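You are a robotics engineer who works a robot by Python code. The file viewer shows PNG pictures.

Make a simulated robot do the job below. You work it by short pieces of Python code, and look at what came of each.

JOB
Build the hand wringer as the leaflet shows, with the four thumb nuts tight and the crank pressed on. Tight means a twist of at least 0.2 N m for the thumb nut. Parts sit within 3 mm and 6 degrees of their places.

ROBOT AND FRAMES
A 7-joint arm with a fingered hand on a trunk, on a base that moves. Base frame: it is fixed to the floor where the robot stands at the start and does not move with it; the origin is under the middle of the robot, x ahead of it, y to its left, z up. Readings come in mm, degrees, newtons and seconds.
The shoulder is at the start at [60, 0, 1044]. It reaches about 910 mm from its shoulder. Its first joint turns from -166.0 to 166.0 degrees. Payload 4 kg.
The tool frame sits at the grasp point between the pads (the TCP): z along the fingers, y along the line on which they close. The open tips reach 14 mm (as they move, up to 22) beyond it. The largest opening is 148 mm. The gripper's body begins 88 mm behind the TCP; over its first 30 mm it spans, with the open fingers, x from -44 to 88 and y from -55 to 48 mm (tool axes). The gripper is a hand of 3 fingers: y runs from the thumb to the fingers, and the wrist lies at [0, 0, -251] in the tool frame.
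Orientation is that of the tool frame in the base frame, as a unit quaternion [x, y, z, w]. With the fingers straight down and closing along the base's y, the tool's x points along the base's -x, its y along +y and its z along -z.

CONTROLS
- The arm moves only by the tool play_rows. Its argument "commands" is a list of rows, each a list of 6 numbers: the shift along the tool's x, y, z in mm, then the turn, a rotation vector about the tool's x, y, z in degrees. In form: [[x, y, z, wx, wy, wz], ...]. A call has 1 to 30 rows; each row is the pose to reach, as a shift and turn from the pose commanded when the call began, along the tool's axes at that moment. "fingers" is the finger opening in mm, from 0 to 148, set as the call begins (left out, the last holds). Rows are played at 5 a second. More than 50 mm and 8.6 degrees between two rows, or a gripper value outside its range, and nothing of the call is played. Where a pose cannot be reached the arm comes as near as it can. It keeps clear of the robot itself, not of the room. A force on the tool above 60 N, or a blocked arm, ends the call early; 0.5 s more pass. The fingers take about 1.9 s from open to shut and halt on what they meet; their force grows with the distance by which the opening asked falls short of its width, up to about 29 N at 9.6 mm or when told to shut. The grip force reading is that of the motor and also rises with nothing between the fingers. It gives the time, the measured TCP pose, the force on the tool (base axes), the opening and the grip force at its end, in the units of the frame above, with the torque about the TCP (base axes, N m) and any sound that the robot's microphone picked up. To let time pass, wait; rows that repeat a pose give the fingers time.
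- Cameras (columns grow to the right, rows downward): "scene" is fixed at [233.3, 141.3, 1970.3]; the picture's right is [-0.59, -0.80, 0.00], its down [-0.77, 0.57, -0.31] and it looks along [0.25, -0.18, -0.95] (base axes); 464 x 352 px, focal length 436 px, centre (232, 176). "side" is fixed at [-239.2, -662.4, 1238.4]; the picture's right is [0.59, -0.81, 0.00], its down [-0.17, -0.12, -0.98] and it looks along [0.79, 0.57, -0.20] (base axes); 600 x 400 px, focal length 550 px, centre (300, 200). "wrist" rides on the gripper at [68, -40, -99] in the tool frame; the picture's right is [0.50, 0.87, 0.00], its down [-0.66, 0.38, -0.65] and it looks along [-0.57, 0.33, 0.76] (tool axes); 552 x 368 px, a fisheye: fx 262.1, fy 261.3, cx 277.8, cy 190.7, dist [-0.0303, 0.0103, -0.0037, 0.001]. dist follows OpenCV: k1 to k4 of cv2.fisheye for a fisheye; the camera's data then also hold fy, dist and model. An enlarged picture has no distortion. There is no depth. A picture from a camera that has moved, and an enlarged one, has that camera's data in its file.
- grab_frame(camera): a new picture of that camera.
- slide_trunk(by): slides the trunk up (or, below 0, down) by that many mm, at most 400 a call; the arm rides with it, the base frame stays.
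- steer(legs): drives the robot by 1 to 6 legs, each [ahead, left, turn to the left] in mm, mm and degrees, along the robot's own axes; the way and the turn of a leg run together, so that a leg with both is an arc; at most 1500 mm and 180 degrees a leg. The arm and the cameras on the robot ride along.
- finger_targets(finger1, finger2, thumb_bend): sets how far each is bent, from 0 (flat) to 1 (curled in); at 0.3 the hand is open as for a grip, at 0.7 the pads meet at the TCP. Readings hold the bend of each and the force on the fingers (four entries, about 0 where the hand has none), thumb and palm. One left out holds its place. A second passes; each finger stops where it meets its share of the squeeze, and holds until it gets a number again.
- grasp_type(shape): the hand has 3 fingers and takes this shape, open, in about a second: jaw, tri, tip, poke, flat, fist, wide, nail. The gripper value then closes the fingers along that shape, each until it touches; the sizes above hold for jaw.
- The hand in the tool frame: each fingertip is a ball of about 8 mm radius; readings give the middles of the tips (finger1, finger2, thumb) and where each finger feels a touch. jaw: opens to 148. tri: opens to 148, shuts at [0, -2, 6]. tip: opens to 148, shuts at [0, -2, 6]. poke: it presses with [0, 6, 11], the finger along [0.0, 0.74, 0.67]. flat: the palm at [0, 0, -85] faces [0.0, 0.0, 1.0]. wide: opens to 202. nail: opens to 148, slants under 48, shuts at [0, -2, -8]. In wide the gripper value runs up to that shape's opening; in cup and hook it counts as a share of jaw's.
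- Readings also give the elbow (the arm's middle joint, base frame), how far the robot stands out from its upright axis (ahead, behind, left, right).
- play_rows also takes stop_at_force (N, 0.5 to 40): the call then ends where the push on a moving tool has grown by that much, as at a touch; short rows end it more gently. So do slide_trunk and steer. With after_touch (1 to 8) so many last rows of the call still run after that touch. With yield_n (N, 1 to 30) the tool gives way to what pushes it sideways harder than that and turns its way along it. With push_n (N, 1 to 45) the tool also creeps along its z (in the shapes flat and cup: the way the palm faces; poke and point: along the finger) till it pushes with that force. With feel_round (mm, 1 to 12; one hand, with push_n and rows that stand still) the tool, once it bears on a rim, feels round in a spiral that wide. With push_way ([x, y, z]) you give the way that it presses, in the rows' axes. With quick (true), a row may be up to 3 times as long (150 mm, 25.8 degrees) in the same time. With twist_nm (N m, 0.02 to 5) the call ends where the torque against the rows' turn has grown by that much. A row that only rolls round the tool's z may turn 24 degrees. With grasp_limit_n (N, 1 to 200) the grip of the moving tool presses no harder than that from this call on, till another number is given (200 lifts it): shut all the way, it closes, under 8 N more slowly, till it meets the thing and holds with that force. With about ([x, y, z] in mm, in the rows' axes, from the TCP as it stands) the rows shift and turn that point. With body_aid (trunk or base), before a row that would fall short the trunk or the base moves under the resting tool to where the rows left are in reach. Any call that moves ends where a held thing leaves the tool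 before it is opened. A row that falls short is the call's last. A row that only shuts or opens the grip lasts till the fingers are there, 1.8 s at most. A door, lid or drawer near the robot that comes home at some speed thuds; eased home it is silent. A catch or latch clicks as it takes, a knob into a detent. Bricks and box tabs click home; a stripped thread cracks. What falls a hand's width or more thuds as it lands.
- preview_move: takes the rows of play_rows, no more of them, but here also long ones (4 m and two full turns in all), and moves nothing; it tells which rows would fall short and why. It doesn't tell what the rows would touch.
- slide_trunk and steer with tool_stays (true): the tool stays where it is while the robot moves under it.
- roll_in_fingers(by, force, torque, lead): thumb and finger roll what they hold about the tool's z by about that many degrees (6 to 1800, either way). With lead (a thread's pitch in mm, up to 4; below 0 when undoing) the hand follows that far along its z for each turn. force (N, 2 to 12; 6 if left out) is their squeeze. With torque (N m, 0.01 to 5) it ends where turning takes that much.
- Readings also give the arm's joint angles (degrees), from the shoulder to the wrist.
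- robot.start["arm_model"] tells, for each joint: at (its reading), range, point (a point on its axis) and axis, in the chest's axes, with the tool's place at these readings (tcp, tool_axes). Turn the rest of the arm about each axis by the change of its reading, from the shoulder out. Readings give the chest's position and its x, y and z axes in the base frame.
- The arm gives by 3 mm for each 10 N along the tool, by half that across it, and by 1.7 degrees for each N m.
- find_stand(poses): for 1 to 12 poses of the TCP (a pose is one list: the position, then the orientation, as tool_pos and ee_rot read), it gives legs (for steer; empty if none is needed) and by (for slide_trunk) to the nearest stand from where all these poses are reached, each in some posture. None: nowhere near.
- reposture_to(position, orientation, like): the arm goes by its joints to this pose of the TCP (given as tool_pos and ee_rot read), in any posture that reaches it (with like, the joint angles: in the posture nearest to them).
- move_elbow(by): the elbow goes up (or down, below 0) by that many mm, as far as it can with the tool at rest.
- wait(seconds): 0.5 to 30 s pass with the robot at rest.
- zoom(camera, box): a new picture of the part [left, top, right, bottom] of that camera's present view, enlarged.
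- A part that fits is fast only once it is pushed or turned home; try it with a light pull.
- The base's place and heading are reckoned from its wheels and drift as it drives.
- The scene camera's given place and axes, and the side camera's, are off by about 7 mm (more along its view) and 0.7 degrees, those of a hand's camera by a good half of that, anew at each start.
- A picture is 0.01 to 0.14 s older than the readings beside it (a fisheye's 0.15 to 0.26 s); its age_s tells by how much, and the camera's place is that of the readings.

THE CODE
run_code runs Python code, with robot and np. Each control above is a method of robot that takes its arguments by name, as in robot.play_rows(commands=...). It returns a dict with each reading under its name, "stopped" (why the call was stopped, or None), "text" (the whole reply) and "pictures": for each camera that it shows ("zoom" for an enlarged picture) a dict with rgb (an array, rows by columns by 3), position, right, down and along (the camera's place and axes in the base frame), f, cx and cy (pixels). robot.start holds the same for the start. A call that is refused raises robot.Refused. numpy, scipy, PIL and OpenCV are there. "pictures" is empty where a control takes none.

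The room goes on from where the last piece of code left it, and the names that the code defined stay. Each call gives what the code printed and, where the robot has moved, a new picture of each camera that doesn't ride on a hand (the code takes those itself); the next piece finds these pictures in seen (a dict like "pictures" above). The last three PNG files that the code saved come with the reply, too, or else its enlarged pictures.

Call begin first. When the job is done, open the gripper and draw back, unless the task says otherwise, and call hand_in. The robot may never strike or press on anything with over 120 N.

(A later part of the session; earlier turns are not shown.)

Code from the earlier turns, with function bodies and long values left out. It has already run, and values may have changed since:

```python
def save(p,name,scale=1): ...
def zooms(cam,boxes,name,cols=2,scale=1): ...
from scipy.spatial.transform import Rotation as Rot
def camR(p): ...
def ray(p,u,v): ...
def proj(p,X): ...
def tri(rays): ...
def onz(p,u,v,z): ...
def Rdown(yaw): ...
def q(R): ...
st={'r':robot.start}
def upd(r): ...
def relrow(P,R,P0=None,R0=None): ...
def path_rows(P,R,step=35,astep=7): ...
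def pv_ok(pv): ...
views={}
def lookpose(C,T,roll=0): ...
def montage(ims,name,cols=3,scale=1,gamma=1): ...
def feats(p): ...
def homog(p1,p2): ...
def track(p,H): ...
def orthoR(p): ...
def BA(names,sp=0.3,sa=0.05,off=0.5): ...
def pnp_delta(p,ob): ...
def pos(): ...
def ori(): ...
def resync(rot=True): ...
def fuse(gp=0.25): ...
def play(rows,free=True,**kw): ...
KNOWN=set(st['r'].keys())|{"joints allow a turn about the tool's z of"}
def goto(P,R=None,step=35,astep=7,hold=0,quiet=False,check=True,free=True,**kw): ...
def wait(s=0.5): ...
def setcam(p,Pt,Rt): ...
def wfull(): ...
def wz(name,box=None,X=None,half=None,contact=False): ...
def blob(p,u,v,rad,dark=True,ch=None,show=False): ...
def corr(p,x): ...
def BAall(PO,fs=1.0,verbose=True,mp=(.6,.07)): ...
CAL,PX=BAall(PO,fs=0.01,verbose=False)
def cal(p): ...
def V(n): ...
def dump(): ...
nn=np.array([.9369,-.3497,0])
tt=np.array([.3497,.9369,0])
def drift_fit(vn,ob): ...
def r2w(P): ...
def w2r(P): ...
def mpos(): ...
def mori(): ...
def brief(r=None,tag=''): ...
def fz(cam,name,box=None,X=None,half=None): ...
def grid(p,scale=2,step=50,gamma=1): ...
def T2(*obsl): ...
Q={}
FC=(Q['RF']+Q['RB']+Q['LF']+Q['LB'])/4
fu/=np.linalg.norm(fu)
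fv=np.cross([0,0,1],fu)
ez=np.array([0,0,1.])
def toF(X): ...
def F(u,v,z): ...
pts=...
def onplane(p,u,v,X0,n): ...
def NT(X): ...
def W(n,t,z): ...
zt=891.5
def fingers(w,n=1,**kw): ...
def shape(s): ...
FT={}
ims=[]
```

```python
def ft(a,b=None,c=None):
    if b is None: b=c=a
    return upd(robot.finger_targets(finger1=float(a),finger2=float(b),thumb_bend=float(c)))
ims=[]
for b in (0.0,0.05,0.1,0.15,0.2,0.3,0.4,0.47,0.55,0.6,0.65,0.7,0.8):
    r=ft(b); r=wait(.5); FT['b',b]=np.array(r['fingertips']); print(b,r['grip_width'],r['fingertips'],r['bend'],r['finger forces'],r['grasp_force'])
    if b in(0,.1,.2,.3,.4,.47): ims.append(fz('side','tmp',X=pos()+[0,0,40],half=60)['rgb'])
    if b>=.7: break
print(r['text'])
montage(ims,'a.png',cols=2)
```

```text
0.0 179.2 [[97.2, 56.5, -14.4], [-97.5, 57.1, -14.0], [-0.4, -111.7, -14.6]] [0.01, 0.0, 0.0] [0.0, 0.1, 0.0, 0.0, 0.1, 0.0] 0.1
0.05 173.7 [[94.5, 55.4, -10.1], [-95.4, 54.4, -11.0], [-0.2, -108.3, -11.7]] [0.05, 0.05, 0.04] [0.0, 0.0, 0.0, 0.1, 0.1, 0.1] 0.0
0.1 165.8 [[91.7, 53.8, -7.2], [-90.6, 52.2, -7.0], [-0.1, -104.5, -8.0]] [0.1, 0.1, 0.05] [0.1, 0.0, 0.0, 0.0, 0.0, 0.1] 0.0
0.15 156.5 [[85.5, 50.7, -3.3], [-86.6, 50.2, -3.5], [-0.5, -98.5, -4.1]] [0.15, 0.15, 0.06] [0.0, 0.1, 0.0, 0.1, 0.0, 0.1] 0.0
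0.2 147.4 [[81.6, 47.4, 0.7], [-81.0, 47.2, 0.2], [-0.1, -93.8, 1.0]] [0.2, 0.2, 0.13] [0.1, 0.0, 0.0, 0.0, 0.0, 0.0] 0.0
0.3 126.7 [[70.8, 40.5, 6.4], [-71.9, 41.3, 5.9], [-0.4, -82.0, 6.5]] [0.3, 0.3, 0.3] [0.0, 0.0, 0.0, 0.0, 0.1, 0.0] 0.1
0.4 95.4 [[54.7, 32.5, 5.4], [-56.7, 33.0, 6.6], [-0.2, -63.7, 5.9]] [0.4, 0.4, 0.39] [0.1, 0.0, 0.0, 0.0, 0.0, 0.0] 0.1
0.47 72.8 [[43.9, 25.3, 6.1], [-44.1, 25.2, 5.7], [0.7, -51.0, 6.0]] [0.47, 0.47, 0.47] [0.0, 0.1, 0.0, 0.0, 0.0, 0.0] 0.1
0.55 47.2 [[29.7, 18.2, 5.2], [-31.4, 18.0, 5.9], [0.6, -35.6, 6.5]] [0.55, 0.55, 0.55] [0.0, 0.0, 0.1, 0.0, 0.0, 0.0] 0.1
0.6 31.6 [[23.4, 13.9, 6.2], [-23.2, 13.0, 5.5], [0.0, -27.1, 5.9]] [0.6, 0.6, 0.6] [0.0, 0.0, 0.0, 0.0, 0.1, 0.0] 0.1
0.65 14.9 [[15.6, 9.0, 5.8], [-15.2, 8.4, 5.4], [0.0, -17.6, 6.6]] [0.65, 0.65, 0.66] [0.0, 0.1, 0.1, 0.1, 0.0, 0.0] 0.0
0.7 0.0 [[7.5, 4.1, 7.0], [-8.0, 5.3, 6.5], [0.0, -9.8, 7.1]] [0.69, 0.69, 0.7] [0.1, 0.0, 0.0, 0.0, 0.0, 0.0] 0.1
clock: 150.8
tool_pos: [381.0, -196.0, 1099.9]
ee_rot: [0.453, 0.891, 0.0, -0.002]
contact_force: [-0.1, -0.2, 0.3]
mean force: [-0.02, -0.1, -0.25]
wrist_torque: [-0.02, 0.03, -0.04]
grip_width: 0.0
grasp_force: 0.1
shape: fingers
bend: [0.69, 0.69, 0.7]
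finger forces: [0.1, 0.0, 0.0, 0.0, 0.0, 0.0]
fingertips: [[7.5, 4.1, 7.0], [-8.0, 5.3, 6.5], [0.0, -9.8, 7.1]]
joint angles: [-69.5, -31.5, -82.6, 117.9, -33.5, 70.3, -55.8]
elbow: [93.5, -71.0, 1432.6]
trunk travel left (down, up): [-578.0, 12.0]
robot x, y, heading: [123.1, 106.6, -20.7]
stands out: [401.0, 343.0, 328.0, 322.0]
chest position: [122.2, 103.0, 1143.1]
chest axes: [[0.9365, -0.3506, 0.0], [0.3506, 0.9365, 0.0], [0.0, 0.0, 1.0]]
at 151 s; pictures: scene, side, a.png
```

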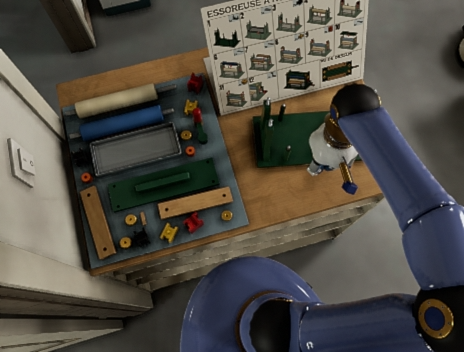

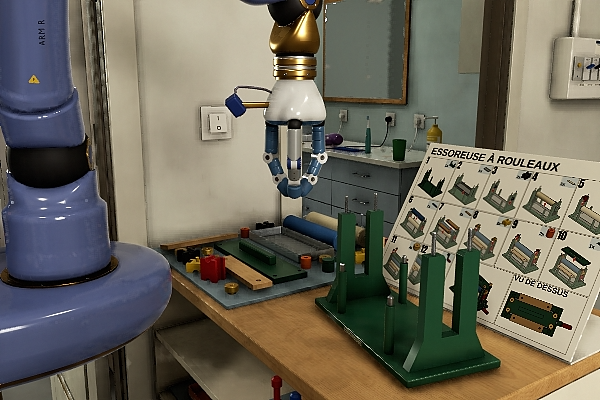

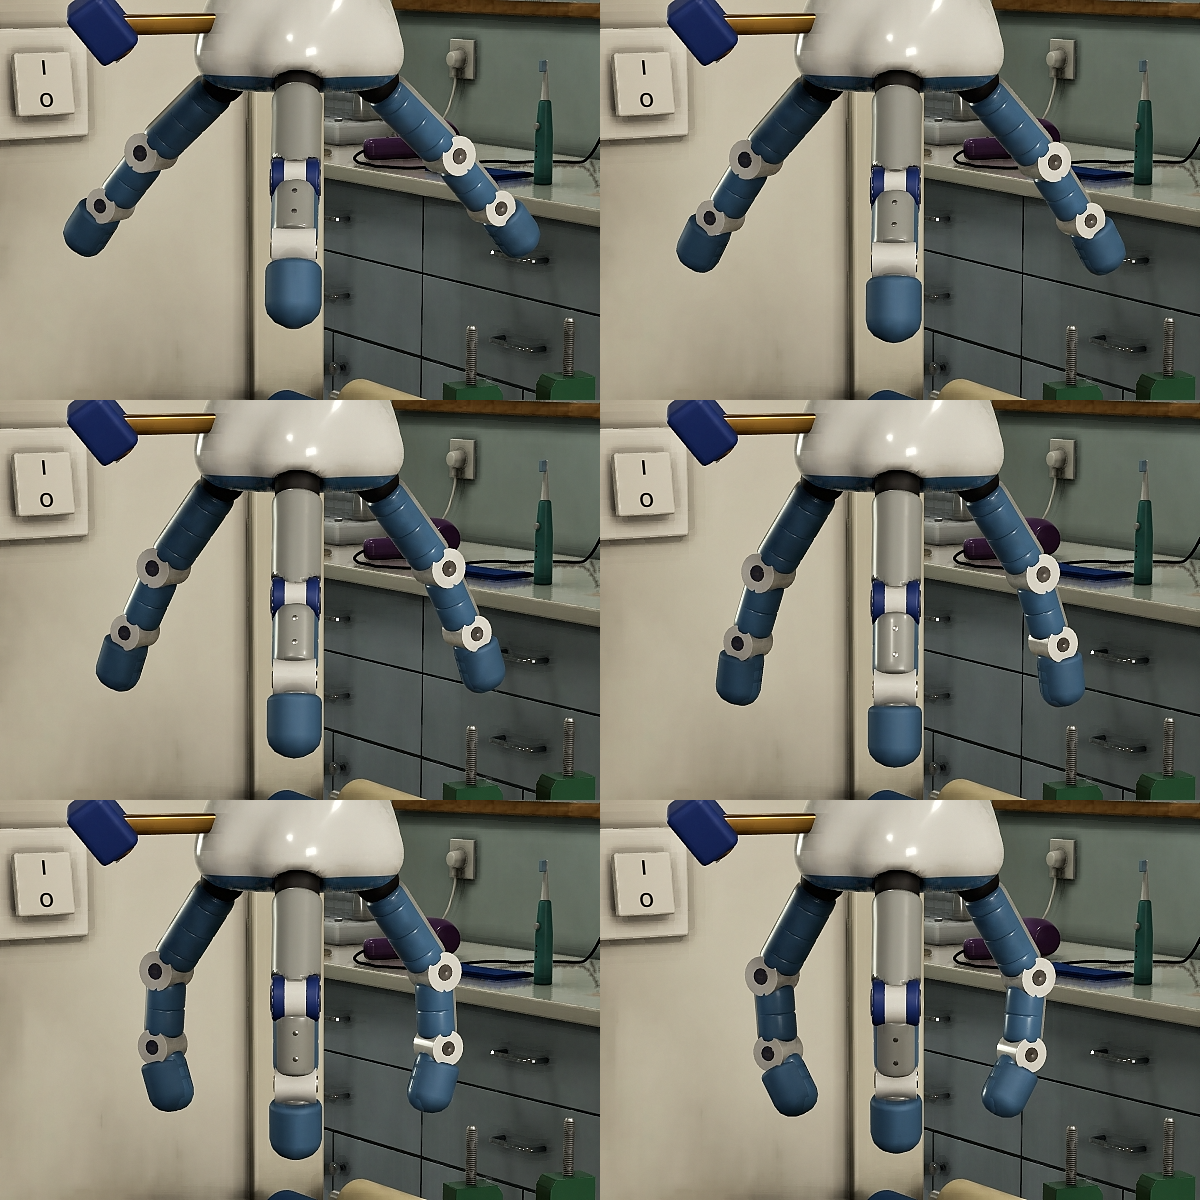

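```python
RT=[8,14,30,51,64,82,94,112]
PIPr=[44,46.5,55,64,68,68,70,74];PIPz=[-42,-42,-43,-46,-46,-42,-44,-50]
DIPr=[27,31.5,44.5,62,70,78,84,98];DIPz=[-10,-11,-11,-13.5,-13,-12,-16,-29]; TIPz=[6,6,6,6,6,6,1,-14]
AZ=np.radians([30,150,270])
def hand_spheres(rs):
    rs=[rs]*3 if np.isscalar(rs) else rs; S_=[]
    for k,(a,r) in enumerate(zip(AZ,rs)):
        e=np.array([np.cos(a),np.sin(a),0]); I=lambda T:np.interp(r,RT,T)
        ch=[(e*40+[0,0,-85],10),(e*I(PIPr)+[0,0,I(PIPz)],11),(e*I(DIPr)+[0,0,I(DIPz)],9),(e*r+[0,0,I(TIPz)],8)]
        for j,((p0,r0),(p1,r1)) in enumerate(zip(ch[:-1],ch[1:])):
            for s_ in np.linspace(0,1,8): S_.append((*(p0+(p1-p0)*s_),r0+(r1-r0)*s_,k*10+j))
    for z,R_ in((-93,40),(-105,40),(-120,34),(-135,24)):
        for rr_ in np.arange(R_,-1,-10):
            for a in np.linspace(0,2*np.pi,max(1,int(rr_)),endpoint=False): S_.append((rr_*np.cos(a),rr_*np.sin(a),z,8,40))
    for z in range(-150,-240,-15): S_.append((0,0,z,33,41))
    S_.append((0,0,-251,48,42)); S_.append((73,-43,-107,20,50)); S_.append((55,-32,-115,8,50)); S_.append((65,-38,-135,10,50))
    return np.array(S_)
def sdbox(p,c,h):
    q_=np.abs(p-np.array(c))-np.array(h); return np.linalg.norm(np.maximum(q_,0),axis=1)+np.minimum(q_.max(1),0)
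def sdcyl(p,c,r,z0,z1):
    d=np.c_[np.hypot(p[:,0]-c[0],p[:,1]-c[1])-r,np.abs(p[:,2]-(z0+z1)/2)-(z1-z0)/2]; return np.linalg.norm(np.maximum(d,0),axis=1)+np.minimum(d.max(1),0)
EXTRA={}
LFn=np.linalg.svd(np.array([v for k,v in PX.items() if k[0]=='L'])-np.mean([v for k,v in PX.items() if k[0]=='L'],0))[2][2]; LFn*=np.sign(LFn[2]); LFc=np.mean([v for k,v in PX.items() if k[0]=='L'],0)
LFa=np.cross(ez,LFn);LFa/=np.linalg.norm(LFa);LFb=np.cross(LFn,LFa)
def clearance(P,R,rs,top=3,skip=()):
    H=hand_spheres(rs); X=np.array(P)+H[:,:3]@R.T; f=np.c_[(X-FC)@fu,(X-FC)@fv,X[:,2]]; g=np.c_[X@nn,X@tt,X[:,2]]; D_={}
    for su in(-1,1):
        for sv in(-1,1):
            D_['leg%+d%+d'%(su,sv)]=sdbox(f,[125*su,27*sv,951.5],[8,13,76.8]); D_['stud%+d%+d'%(su,sv)]=sdcyl(f,[125*su,28*sv],3,1028,1058.5)
            D_['post%+d%+d'%(su,sv)]=np.minimum(sdcyl(f,[75*su,57.8*sv],7,875,945),sdcyl(f,[75*su,57.8*sv],4,945,958))
        D_['foot%+d'%su]=sdbox(f,[125*su,0,895],[8,52,20])
    D_['plate']=sdbox(f,[0,0,870],[150,75,5]); D_['mat']=X[:,2]-869.5; D_['wall']=526-g[:,1]
    l=np.c_[(X-LFc)@LFa,(X-LFc)@LFb,(X-LFc)@LFn]; D_['leaflet']=sdbox(l,[0,0,-3],[235,175,3])
    for k,fn in EXTRA.items(): D_[k]=fn(f,g)
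    out=sorted([(round(float((d-H[:,3]).min()),1),k,int(H[np.argmin(d-H[:,3]),4])) for k,d in D_.items() if k not in skip])
    return out[:top]
YN=np.degrees(np.arctan2(nn[1],nn[0])); YV=np.degrees(np.arctan2(fv[1],fv[0])); print(YN,YV,LFn,LFc)
print(clearance(F(0,11.5,892),Rdown(YV),46,5))
shape('jaw'); fingers(56)
goto([470,20,1100],Rdown(0))
goto(W(675.6,341.5,960),Rdown(YN-0.14)); print(st['r']['joint angles']); wait()
p=wz('tmp',box=[128,40,428,340]); montage([np.rot90(p['rgb'],2)],'a.png',cols=1,scale=1.5)
```

```text
-20.46820020904929 -32.065259358933375 [-0.8  0.3  0.5] [ 677.9 -388.3  977.1]
[(3.0, 'plate', 2), (8.4, 'post+1+1', 10), (8.4, 'post-1+1', 0), (8.5, 'mat', 2), (24.0, 'leg-1-1', 50)]
 t 155.3 pos [ 469.    21.  1097.6] F [-0.7  0.1 -0.1] T [-0.02, 0.0, -0.04] w 55.1 gf 0.2 elb_nt 148 97 stop None 
 t 157.7 pos [750.8  86.4 961.1] F [-0.3  0.1 -1.1] T [-0.01, -0.02, 0.02] w 55.1 gf 0.1 elb_nt 365 327 stop None 
[-44.1, 55.1, -42.1, 71.6, 36.9, 66.5, 0.1]
at 158 s; pictures: scene, side, a.png
```

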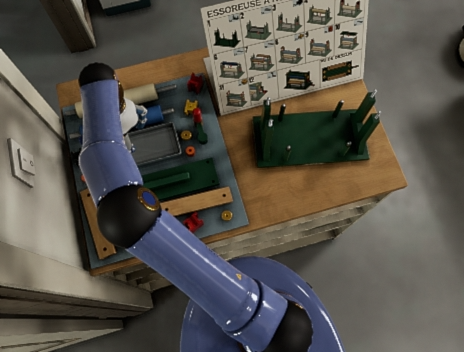

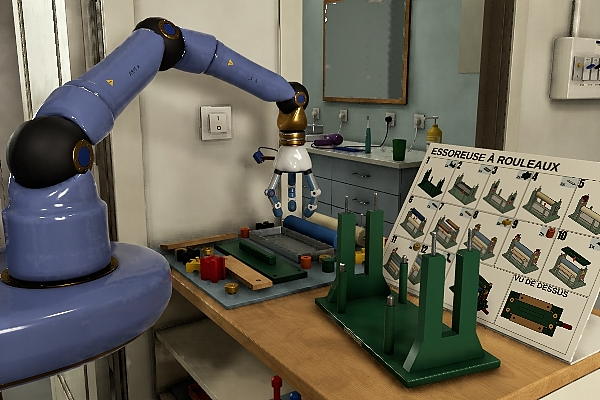

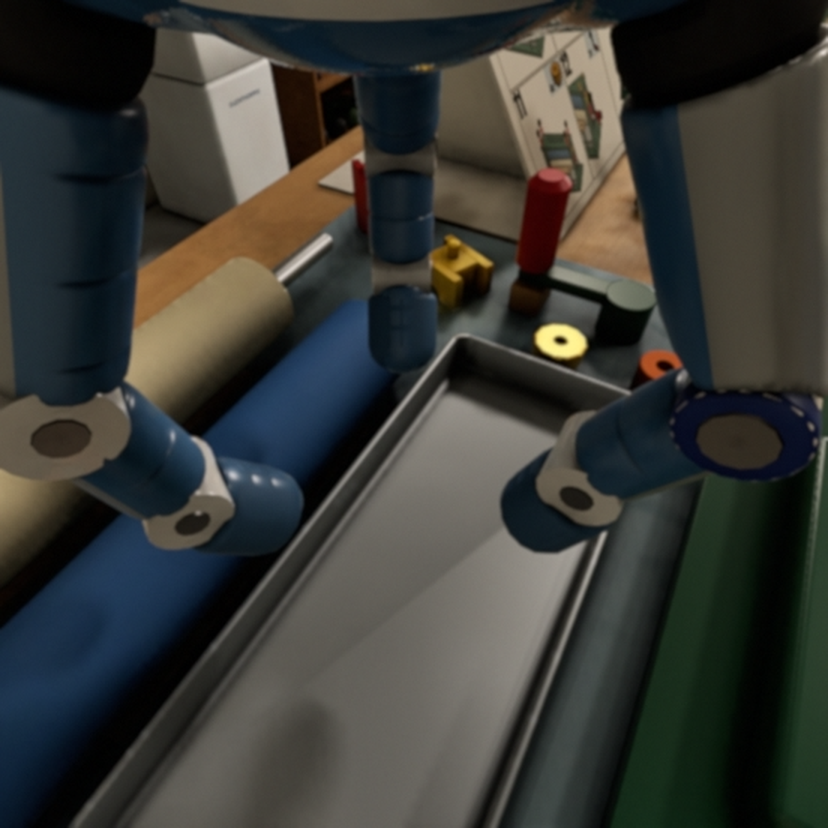

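```python
def touch(d,force=3,step=2,R=None,**kw):
    """move by world vector d in short rows until a touch"""
    d=np.array(d,float); n=int(np.ceil(np.linalg.norm(d)/step)); n=min(n,30)
    rows=[list(ori().T@d*k/n)+[0,0,0] for k in range(1,n+1)]
    r=play(rows,stop_at_force=force,free=False,**kw); brief(r); return r
def mv(d,step=10,hold=0,free=True,quiet=False,**kw): return goto(pos()+np.array(d,float),step=step,hold=hold,check=False,free=free,quiet=quiet,**kw)
goto(W(674,341.5,900),step=20)
r=touch([0,0,-20],force=3,step=1); print(r['text'])
r=wait(.6); brief(r)
```

```text
t 159.4 pos [751.2  82.5 900.2] F [-0.3  0.4  0.8] T [-0.01, -0.01, -0.04] w 55.1 gf 0.0 elb_nt 375 333 stop None 
 t 163.3 pos [751.8  83.2 887.4] F [-0.7 -0.3  1.2] T [-0.02, 0.02, -0.01] w 55.3 gf 0.0 elb_nt 380 329 stop stopped in row 17: the force on the tool changed by as much as was asked; the commanded pose now lies on the row's line, as far along as the tool got {'touch': [[30.6, 17.2, 15.0], [-31.4, 15.6, 15.0], None], 'stopped in row 17': "the force on the tool changed by as much as was asked; the commanded pose now lies on the row's line, as far along as the tool got"}
clock: 163.3
tool_pos: [753.0, 88.0, 887.4]
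ee_rot: [0.82, 0.572, 0.002, 0.001]
contact_force: [-0.7, -0.3, 1.2]
wrist_torque: [-0.02, 0.02, -0.01]
grip_width: 55.3
grasp_force: 0.0
shape: jaw
bend: [0.55, 0.55, 0.55]
finger forces: [0.4, 0.8, 0.0, 0.0, 0.1, 0.1]
fingertips: [[31.0, 18.4, 5.8], [-31.4, 18.0, 6.1], [-0.5, -36.0, 6.1]]
touch: [[30.6, 17.2, 15.0], [-31.4, 15.6, 15.0], -]
joint angles: [-42.8, 61.5, -39.4, 73.0, 40.5, 59.1, -2.3]
elbow: [472.0, 175.2, 1278.7]
joints allow a turn about the tool's z of: [180.0, -220.0]
trunk travel left (down, up): [-578.0, 12.0]
robot x, y, heading: [123.1, 106.6, -20.7]
stands out: [645.0, 343.0, 328.0, 322.0]
chest position: [122.3, 103.1, 1142.5]
chest axes: [[0.9365, -0.3506, 0.0], [0.3506, 0.9365, -0.0001], [0.0001, 0.0001, 1.0]]
stopped in row 17: the force on the tool changed by as much as was asked; the commanded pose now lies on the row's line, as far along as the tool got
 t 163.9 pos [751.8  83.2 887.4] F [ 0.2 -0.1  0.2] T [-0.03, 0.03, 0.0] w 55.3 gf 0.1 elb_nt 380 329 stop None {'touch': [[31.6, 17.1, 14.6], [-32.1, 15.5, 14.7], None]}
at 164 s; pictures: scene, side
```

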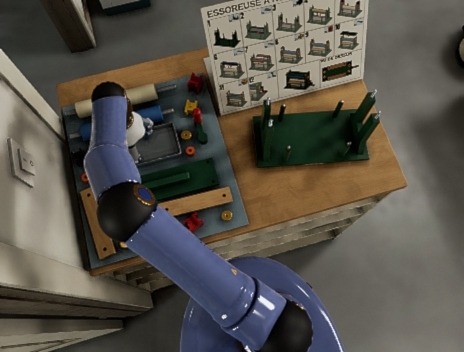

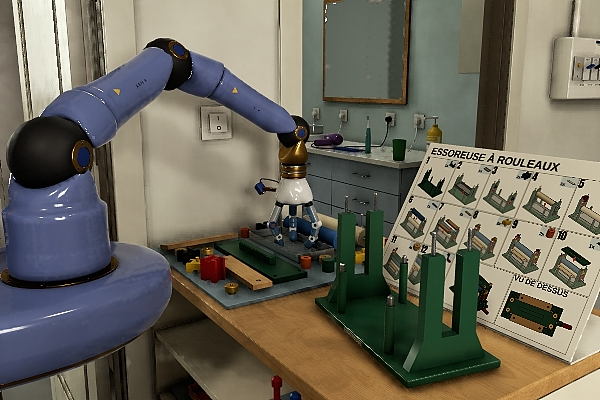

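```python
KNOWN|={'touch','mean force'}
def fing(r=None):
    r=r or st['r']; print('   w',r['grip_width'],'gf',r['grasp_force'],'ff',r['finger forces'],'tips',r['fingertips'],'touch',r.get('touch'),'F',r.get('mean force',r['contact_force']))
mv([0,0,1.5],hold=2)
for w in (62,68,73,78):
    r=fingers(w,n=4); fing(r)
fz('side','tmp',X=pos(),half=33); p=wz('tmp2',box=[128,40,428,340]); montage([views['tmp'],np.rot90(p['rgb'],2)],'a.png',cols=2,scale=1.4,gamma=.7)
```

```text
t 164.8 pos [752.4  82.2 888.2] F [ 0.3 -0.3 -0.1] T [0.02, 0.01, 0.04] w 55.8 gf 0.1 elb_nt 380 329 stop None 
   w 61.5 gf 0.1 ff [0.0, 0.0, 0.0, 0.0, 0.0, 0.0] tips [[34.9, 20.2, 6.7], [-32.6, 19.5, 5.9], [0.4, -39.0, 5.9]] touch None F [0.0, -0.2, 0.16]
   w 66.8 gf 0.1 ff [0.0, 0.0, 0.0, 0.0, 0.1, 0.0] tips [[36.3, 21.1, 5.7], [-35.3, 20.3, 6.3], [0.7, -41.8, 5.7]] touch None F [-0.03, -0.24, 0.01]
   w 72.2 gf 0.0 ff [0.1, 0.0, 0.1, 0.0, 0.0, 0.1] tips [[39.0, 22.6, 5.8], [-38.3, 22.6, 6.1], [0.2, -44.4, 6.4]] touch None F [0.06, -0.14, -0.01]
   w 76.7 gf 0.1 ff [1.4, 1.5, 0.0, 0.1, 2.3, 0.0] tips [[41.3, 23.3, 6.2], [-41.3, 22.6, 5.2], [0.5, -46.1, 5.8]] touch [[46.6, 33.7, -2.1], [-46.8, 34.1, -1.8], [0.7, -56.3, -2.0]] F [-0.16, 0.14, 0.3]
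at 170 s; pictures: scene, side, a.png
```

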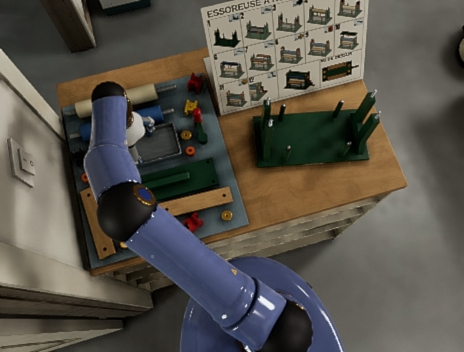

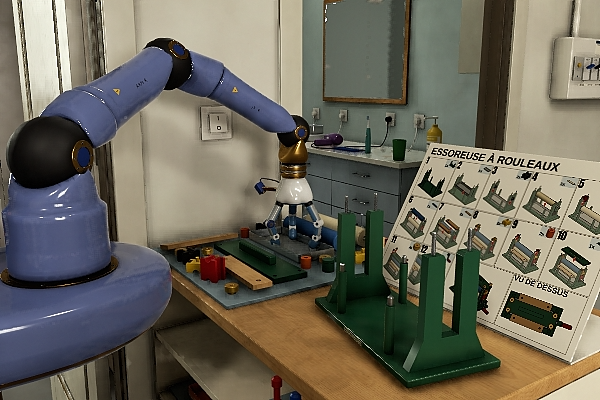

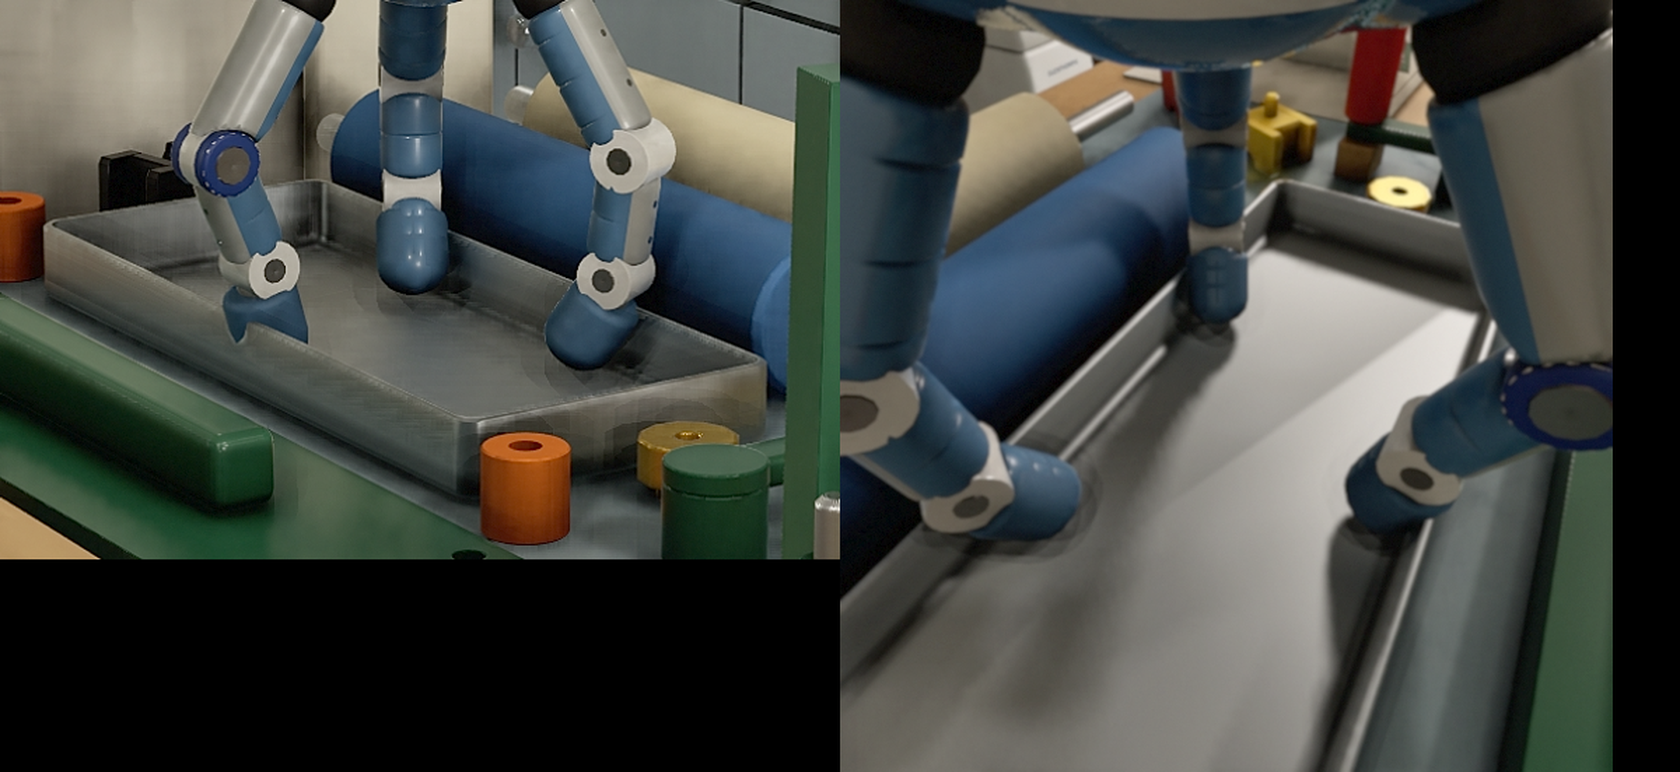

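```python
for w in (84,90):
    r=fingers(w,n=4); fing(r)
r=mv([0,0,5],step=1.5,hold=4); fing(r)
fz('side','tmp',X=pos(),half=33); r=wait(3); fing(r); fz('side','tmp2',X=pos(),half=33)
montage([views['tmp'],views['tmp2']],'a.png',cols=2,scale=1.4,gamma=.7)
```

```text
w 81.0 gf 0.0 ff [8.3, 8.2, 0.0, 0.1, 16.7, 0.1] tips [[43.5, 23.1, 6.7], [-43.9, 23.2, 5.9], [-0.1, -47.3, 5.6]] touch [[48.5, 33.3, -1.4], [-48.9, 33.3, -1.4], [0.8, -55.6, -0.9]] F [-0.04, -0.03, 1.92]
   w 78.6 gf 0.0 ff [2.4, 2.9, 0.0, 0.1, 4.6, 0.1] tips [[41.3, 22.2, 5.9], [-42.0, 22.4, 5.8], [-0.1, -47.3, 5.6]] touch [[47.5, 33.1, -1.9], [-47.8, 33.0, -2.5], [0.3, -56.7, -3.2]] F [0.05, -0.07, 4.31]
 t 177.7 pos [751.5  81.7 894.4] F [ 0.2 -1.1  2.8] T [0.07, -0.07, -0.01] w 88.1 gf 0.0 elb_nt 378 330 stop None 
   w 88.1 gf 0.0 ff [10.0, 9.3, 0.0, 0.0, 19.4, 0.0] tips [[47.2, 24.6, 6.2], [-46.8, 24.5, 6.3], [-0.9, -48.3, 6.0]] touch [[49.6, 33.0, 4.7], [-49.4, 33.5, 4.1], [-0.5, -57.9, 3.2]] F [0.21, -0.4, 1.87]
   w 95.9 gf 0.1 ff [13.3, 13.4, 0.0, 0.0, 24.9, 0.0] tips [[45.7, 25.9, 6.0], [-45.6, 26.1, 5.8], [0.1, -50.2, 4.7]] touch [[47.6, 33.9, 6.1], [-47.0, 33.7, 4.7], [-0.2, -56.0, 6.0]] F [-0.54, -0.07, 4.37]
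at 181 s; pictures: scene, side, a.png
```

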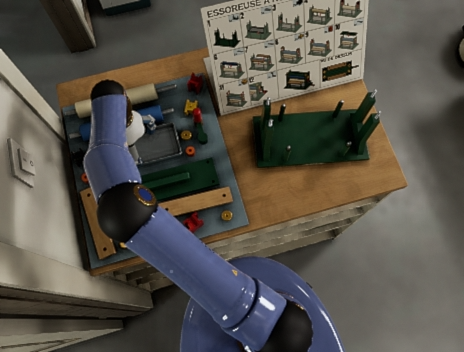

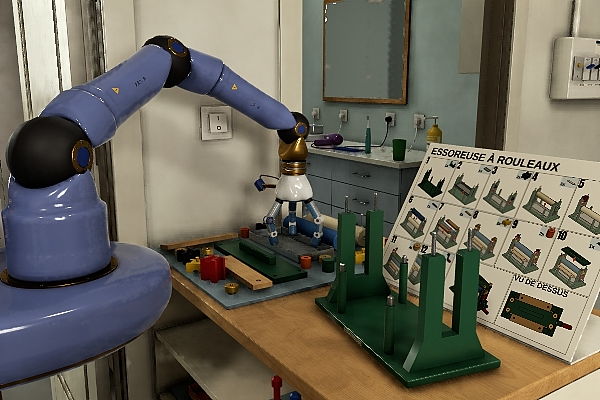

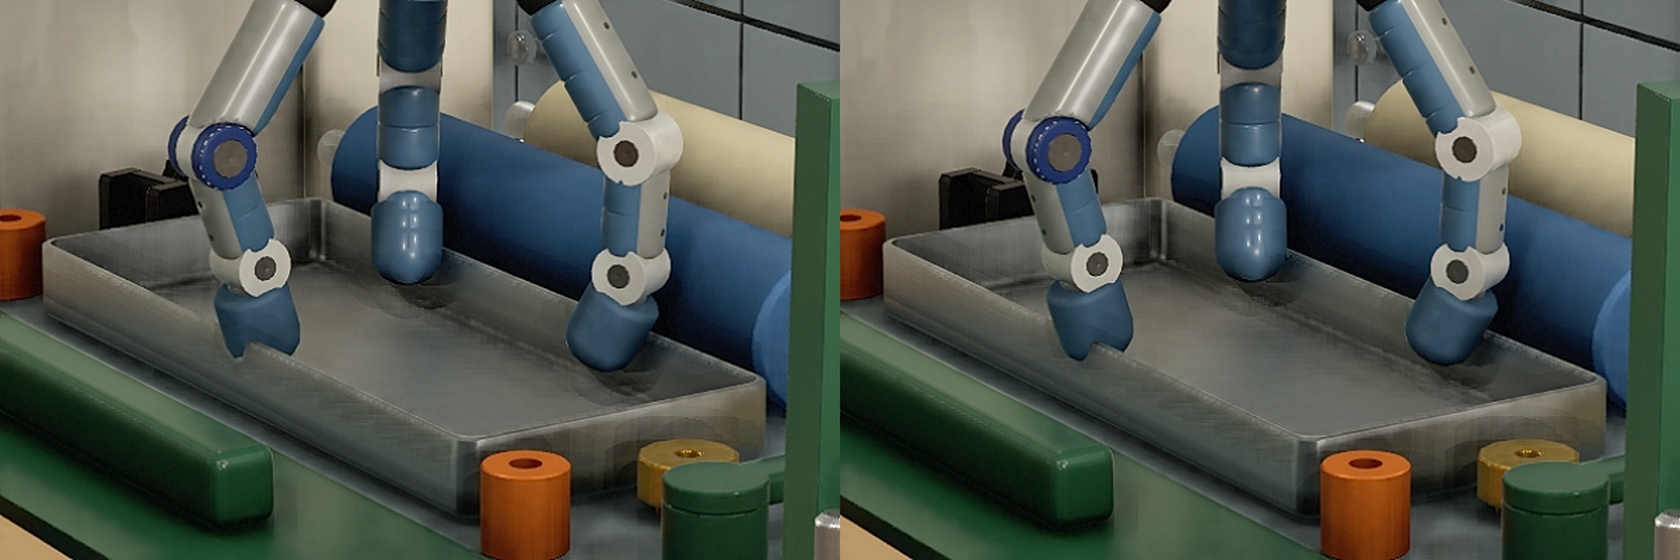

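```python
r=fingers(68,n=4); fing(r)
goto(W(675.5,341.5,889),step=3,check=False)
r=fingers(76,n=4); fing(r)
r=mv(-nn*15,step=2,hold=3,stop_at_force=10); fing(r)
r=fingers(60,n=3)
mv([0,0,70],step=15)
goto(W(560,60,1040),Rdown(YN))
fz('scene','sT1',box=[66,130,143,188]); fz('scene','sT2',box=[140,110,217,168]); fz('scene','sB1',box=[95,170,172,228]); fz('scene','sB2',box=[160,150,237,208])
montage([views[k] for k in('sT1','sT2','sB1','sB2')],'a.png',cols=2,scale=2,gamma=.6)
print(T2(('sR1',165,1316-704,2),('dT1',580,150,2)),T2(('sR1',115,1038-704,2),('dT1',843,111,2)))
```

```text
w 94.8 gf 0.0 ff [9.8, 9.0, 0.0, 0.0, 18.5, 0.0] tips [[45.6, 26.6, 5.8], [-45.1, 27.5, 6.3], [0.0, -51.0, 4.7]] touch [[45.6, 33.9, 6.4], [-45.7, 34.0, 5.6], [-0.6, -56.1, 6.2]] F [-1.02, 0.09, 5.64]
  off by [-0.5 -1.1  6.3] [ 0.1 -0.5  0.2]
 t 187.7 pos [751.8  82.6 895.3] F [-0.7 -2.1 17. ] T [0.07, 0.03, 0.11] w 95.0 gf 0.0 elb_nt 378 329 stop None 
   w 94.9 gf 0.0 ff [7.8, 6.9, 0.1, 0.0, 13.7, 0.0] tips [[47.0, 27.4, 6.0], [-45.5, 27.3, 5.9], [0.4, -51.4, 5.9]] touch [[47.9, 34.5, 7.6], [-48.3, 33.7, 6.4], [0.5, -56.0, 5.7]] F [-0.71, -0.31, 4.02]
 t 194.9 pos [752.   82.2 895.7] F [0.4 0.2 1.8] T [0.01, -0.1, 0.01] w 95.0 gf 0.1 elb_nt 377 329 stop stopped in row 3: the force on the tool changed by as much as was asked; the commanded pose now lies on the row's line, as far along as the tool got {'stopped in row 3': "the force on the tool changed by as much as was asked; the commanded pose now lies on the row's line, as far along as the tool got"}
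   w 95.0 gf 0.1 ff [7.3, 6.5, 0.0, 0.0, 14.3, 0.0] tips [[45.9, 26.8, 6.0], [-46.8, 25.8, 5.6], [-0.2, -50.8, 5.4]] touch [[47.8, 34.7, 5.9], [-47.2, 35.4, 5.3], [-0.4, -55.5, 4.9]] F [0.4, 0.2, 1.8]
 t 202.2 pos [751.1  84.5 966.2] F [ 0.   0.3 -1.6] T [-0.03, -0.02, 0.04] w 93.9 gf 0.0 elb_nt 361 320 stop None 
 t 204.5 pos [ 545.4 -140.8 1038.1] F [-0.5 -0.4  0.1] T [-0.05, -0.01, 0.07] w 95.1 gf 0.0 elb_nt 303 203 stop None 
(array([874.8, 210.4, 888.2]), [0.4, 0.4]) (array([941. , 185.7, 887.7]), [0.0, 0.0])
at 205 s; pictures: scene, side, a.png
```

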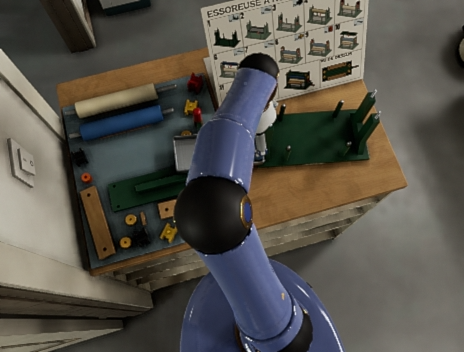

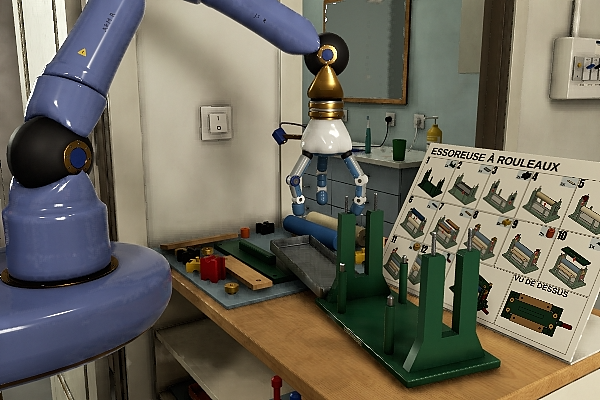

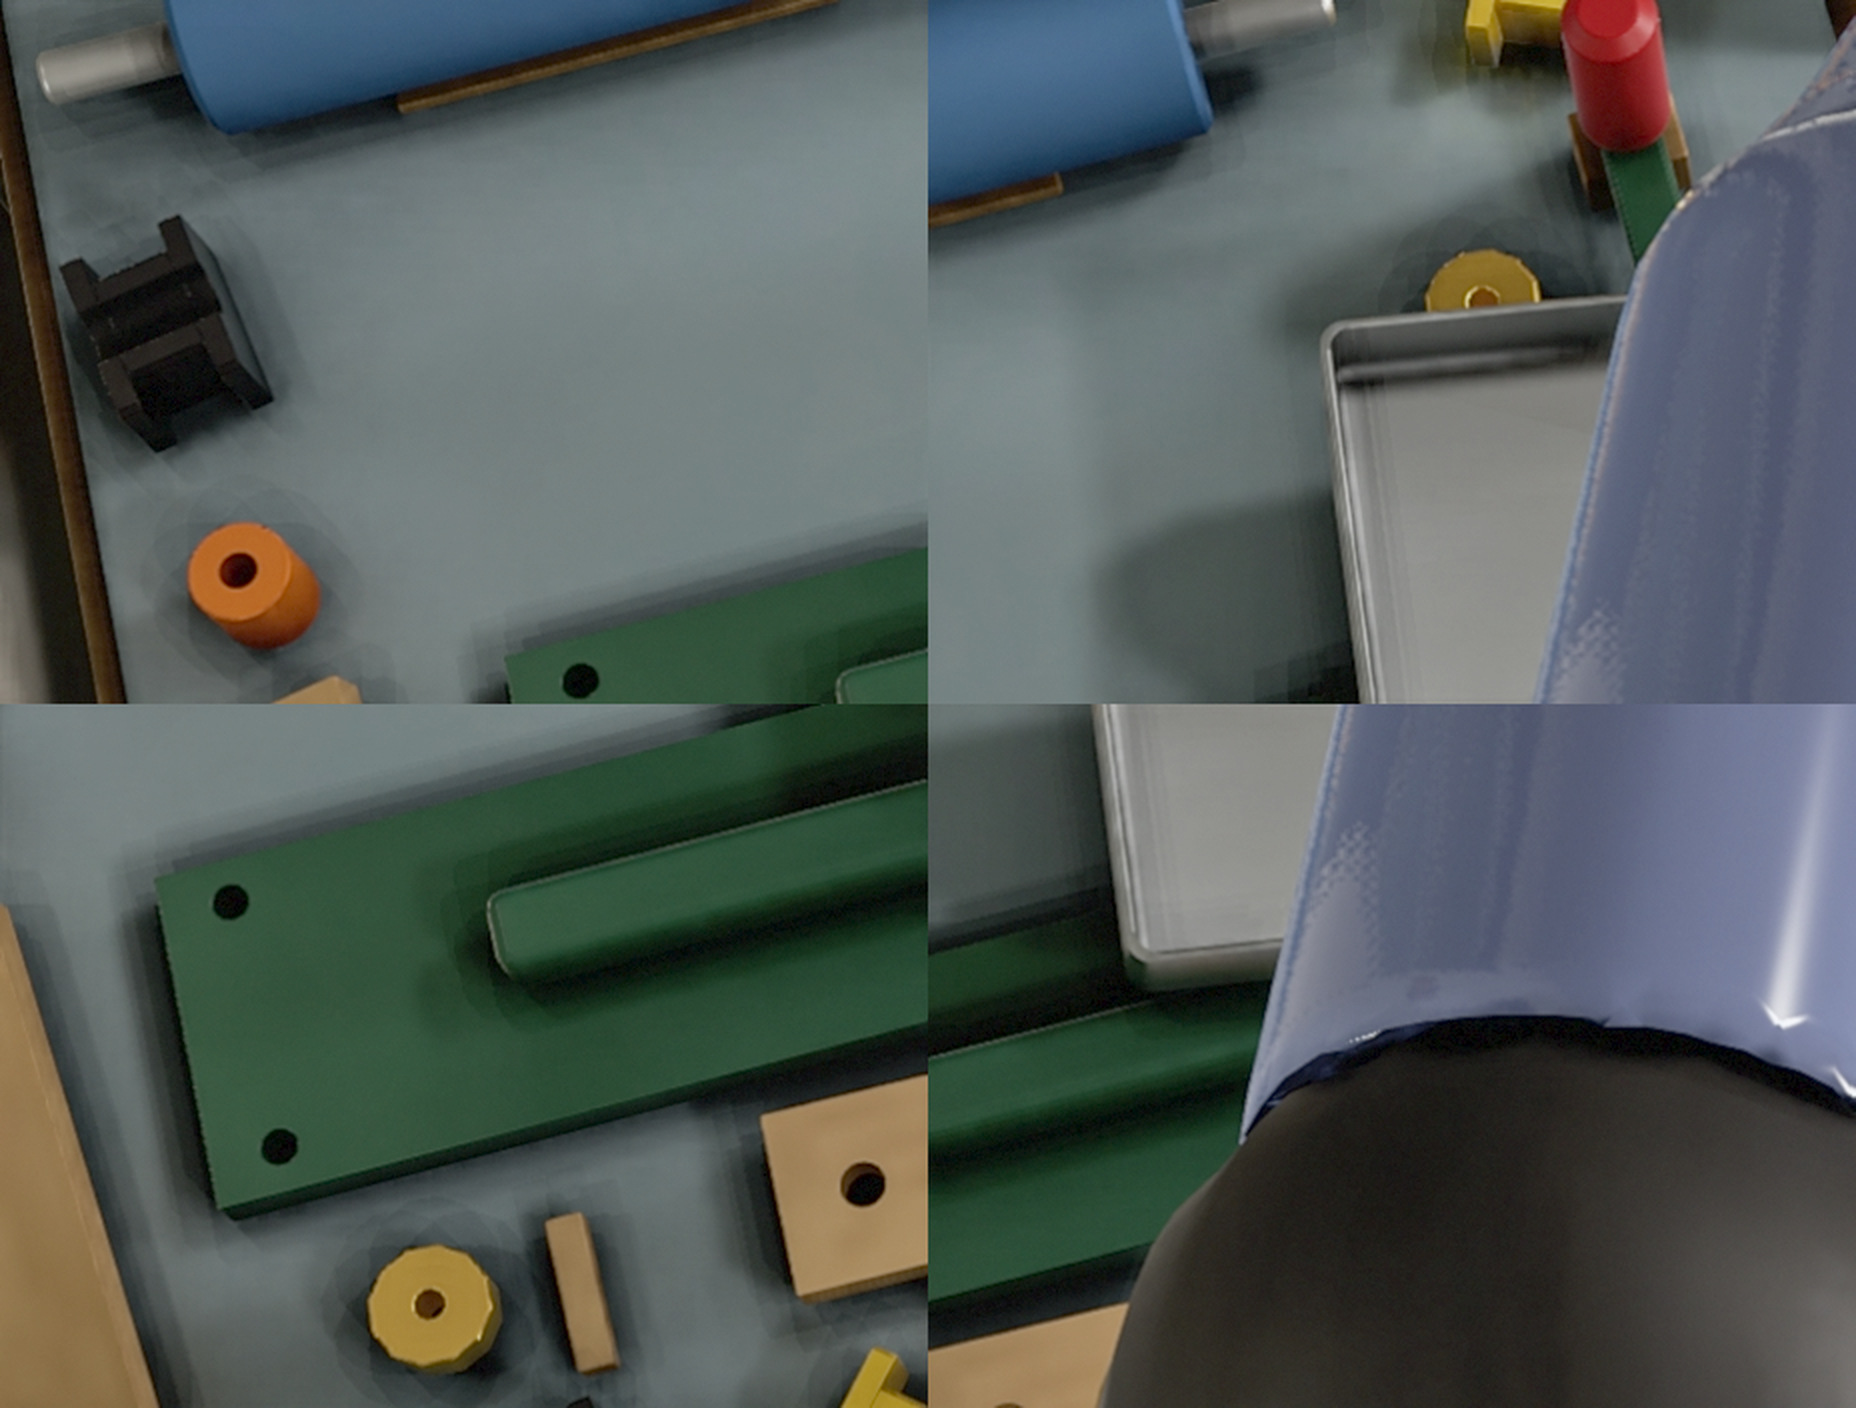

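```python
print(st['r']['text']); print(clearance(pos(),ori(),55,5))
fz('side','tmp',box=[240,190,420,310]); p=wz('tmp2',box=[100,20,452,360]); 
fz('side','tmp3',X=[423,-420,1035],half=33); fz('side','tmp4',X=[563,-210,1035],half=33)
montage([views['tmp'],np.rot90(p['rgb'],2)],'a.png',cols=2,scale=1.5,gamma=.7)
montage([views['tmp3'],views['dRtop'],views['tmp4'],views['dLtop']],'b.png',cols=2,scale=1,gamma=.7)
```

```text
clock: 204.5
tool_pos: [547.7, -137.0, 1038.1]
ee_rot: [0.819, 0.574, 0.005, 0.001]
contact_force: [-0.5, -0.4, 0.1]
wrist_torque: [-0.05, -0.01, 0.07]
grip_width: 95.1
grasp_force: 0.0
shape: jaw
bend: [0.45, 0.45, 0.44]
finger forces: [0.1, 1.0, 0.1, 0.0, 0.0, 0.0]
fingertips: [[46.5, 27.7, 6.4], [-46.3, 28.6, 5.6], [-0.2, -53.6, 6.1]]
touch: [-, [-44.6, 22.6, 10.1], -]
joint angles: [-31.0, 27.7, -52.7, 106.8, 26.4, 58.1, -33.4]
elbow: [355.4, 84.4, 1429.3]
joints allow a turn about the tool's z of: [240.0, -160.0]
trunk travel left (down, up): [-578.0, 12.0]
robot x, y, heading: [123.1, 106.6, -20.7]
stands out: [536.0, 343.0, 328.0, 322.0]
chest position: [122.0, 103.4, 1143.1]
chest axes: [[0.9365, -0.3505, -0.0003], [0.3505, 0.9365, -0.0003], [0.0004, 0.0002, 1.0]]
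[(-2.3, 'leg-1-1', 12), (5.9, 'stud-1-1', 12), (17.9, 'leg-1+1', 12), (21.0, 'stud-1+1', 11), (93.2, 'post-1-1', 12)]
at 208 s; pictures: a.png, b.png
```

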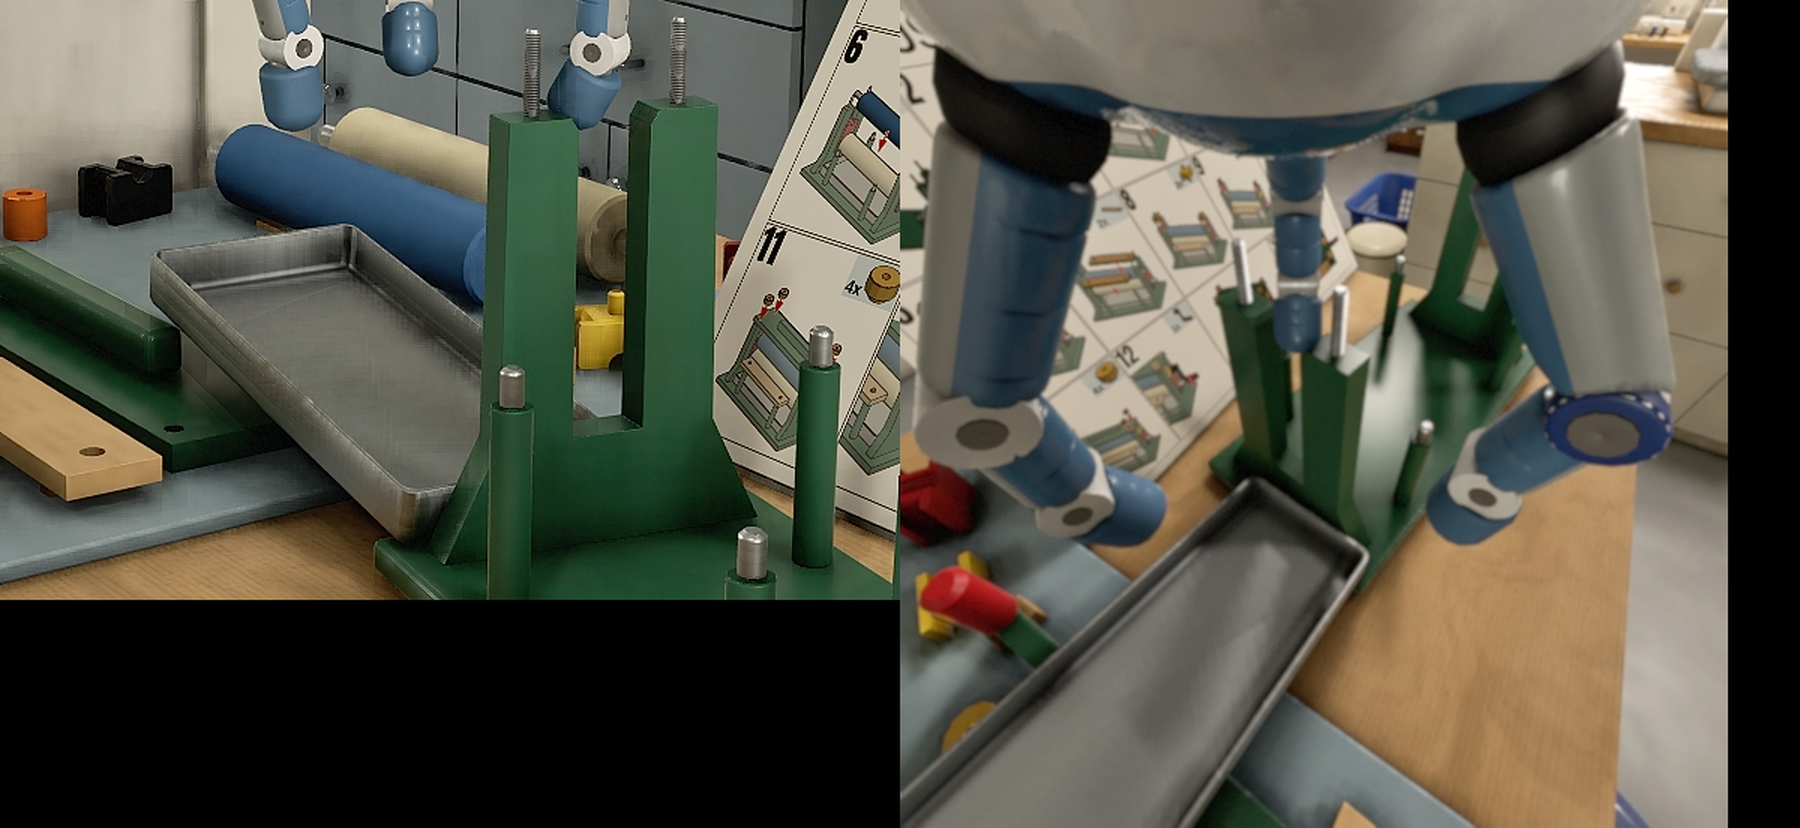

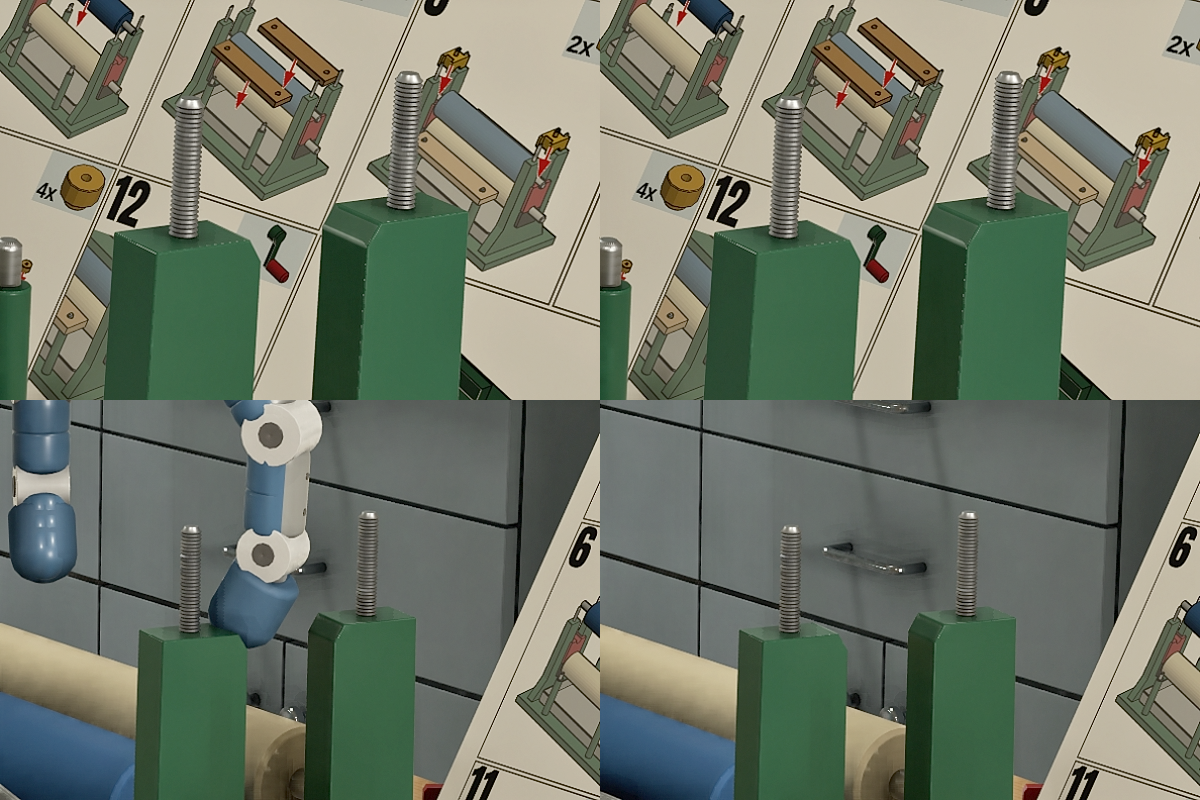

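```python
mv(tt*20+[0,0,15],step=8); fing()
def radii():
    T=np.array(st['r']['fingertips']); return np.hypot(T[:,0],T[:,1])
HELD={'pts':None}
def path_clear(P,R,rs=None,skip=()):
    rs=radii() if rs is None else rs
    P0=pos();R0=ori(); rv=Rot.from_matrix(R0.T@R).as_rotvec(); n=int(max(2,np.linalg.norm(np.array(P)-P0)/8,np.degrees(np.linalg.norm(rv))/4))
    return min(clearance(P0+(np.array(P)-P0)*s_,R0@Rot.from_rotvec(rv*s_).as_matrix(),rs,1,skip)[0] for s_ in np.linspace(0,1,n+1)[1:])
_goto=goto
def go(P,R=None,margin=12,skip=(),**kw):
    R=ori() if R is None else R
    c=path_clear(P,R,skip=skip)
    if c[0]<margin: raise RuntimeError('clearance %s'%(c,))
    r=_goto(P,R,**kw)
    if r['stopped'] and 'stop_at_force' not in kw: raise RuntimeError(r['stopped'])
    return r
go(W(540,130,1110),Rdown(YN+30)); wait()
p=wz('t1',X=W(600,130,890),half=110)
go(W(450,-150,1150),Rdown(YN+30))
fz('scene','t2',box=[155,105,275,196]); fz('side','t3',box=[255,215,375,295])
montage([views['t2'],views['t3'],np.rot90(p['rgb'],2)],'a.png',cols=2,scale=1.6,gamma=.7)
```

```text
t 210.9 pos [ 553.5 -122.1 1051.5] F [ 0.5 -0.6  0.3] T [-0.04, 0.01, 0.0] w 90.3 gf 0.1 elb_nt 293 211 stop None 
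   w 90.3 gf 0.1 ff [0.0, 0.0, 0.1, 0.0, 0.0, 0.0] tips [[46.5, 27.7, 6.4], [-44.6, 26.0, 5.7], [0.2, -53.0, 5.6]] touch None F [0.5, -0.6, 0.3]
 t 212.7 pos [ 551.4  -68.8 1107.1] F [ 0.5 -0.4 -0.2] T [0.02, 0.0, 0.01] w 90.7 gf 0.0 elb_nt 235 188 stop None 
 t 216.5 pos [ 369.8 -296.1 1150.3] F [-0.5  0.   0.6] T [0.0, -0.04, 0.0] w 90.7 gf 0.0 elb_nt 266 119 stop None
at 217 s; pictures: scene, side, a.png
```

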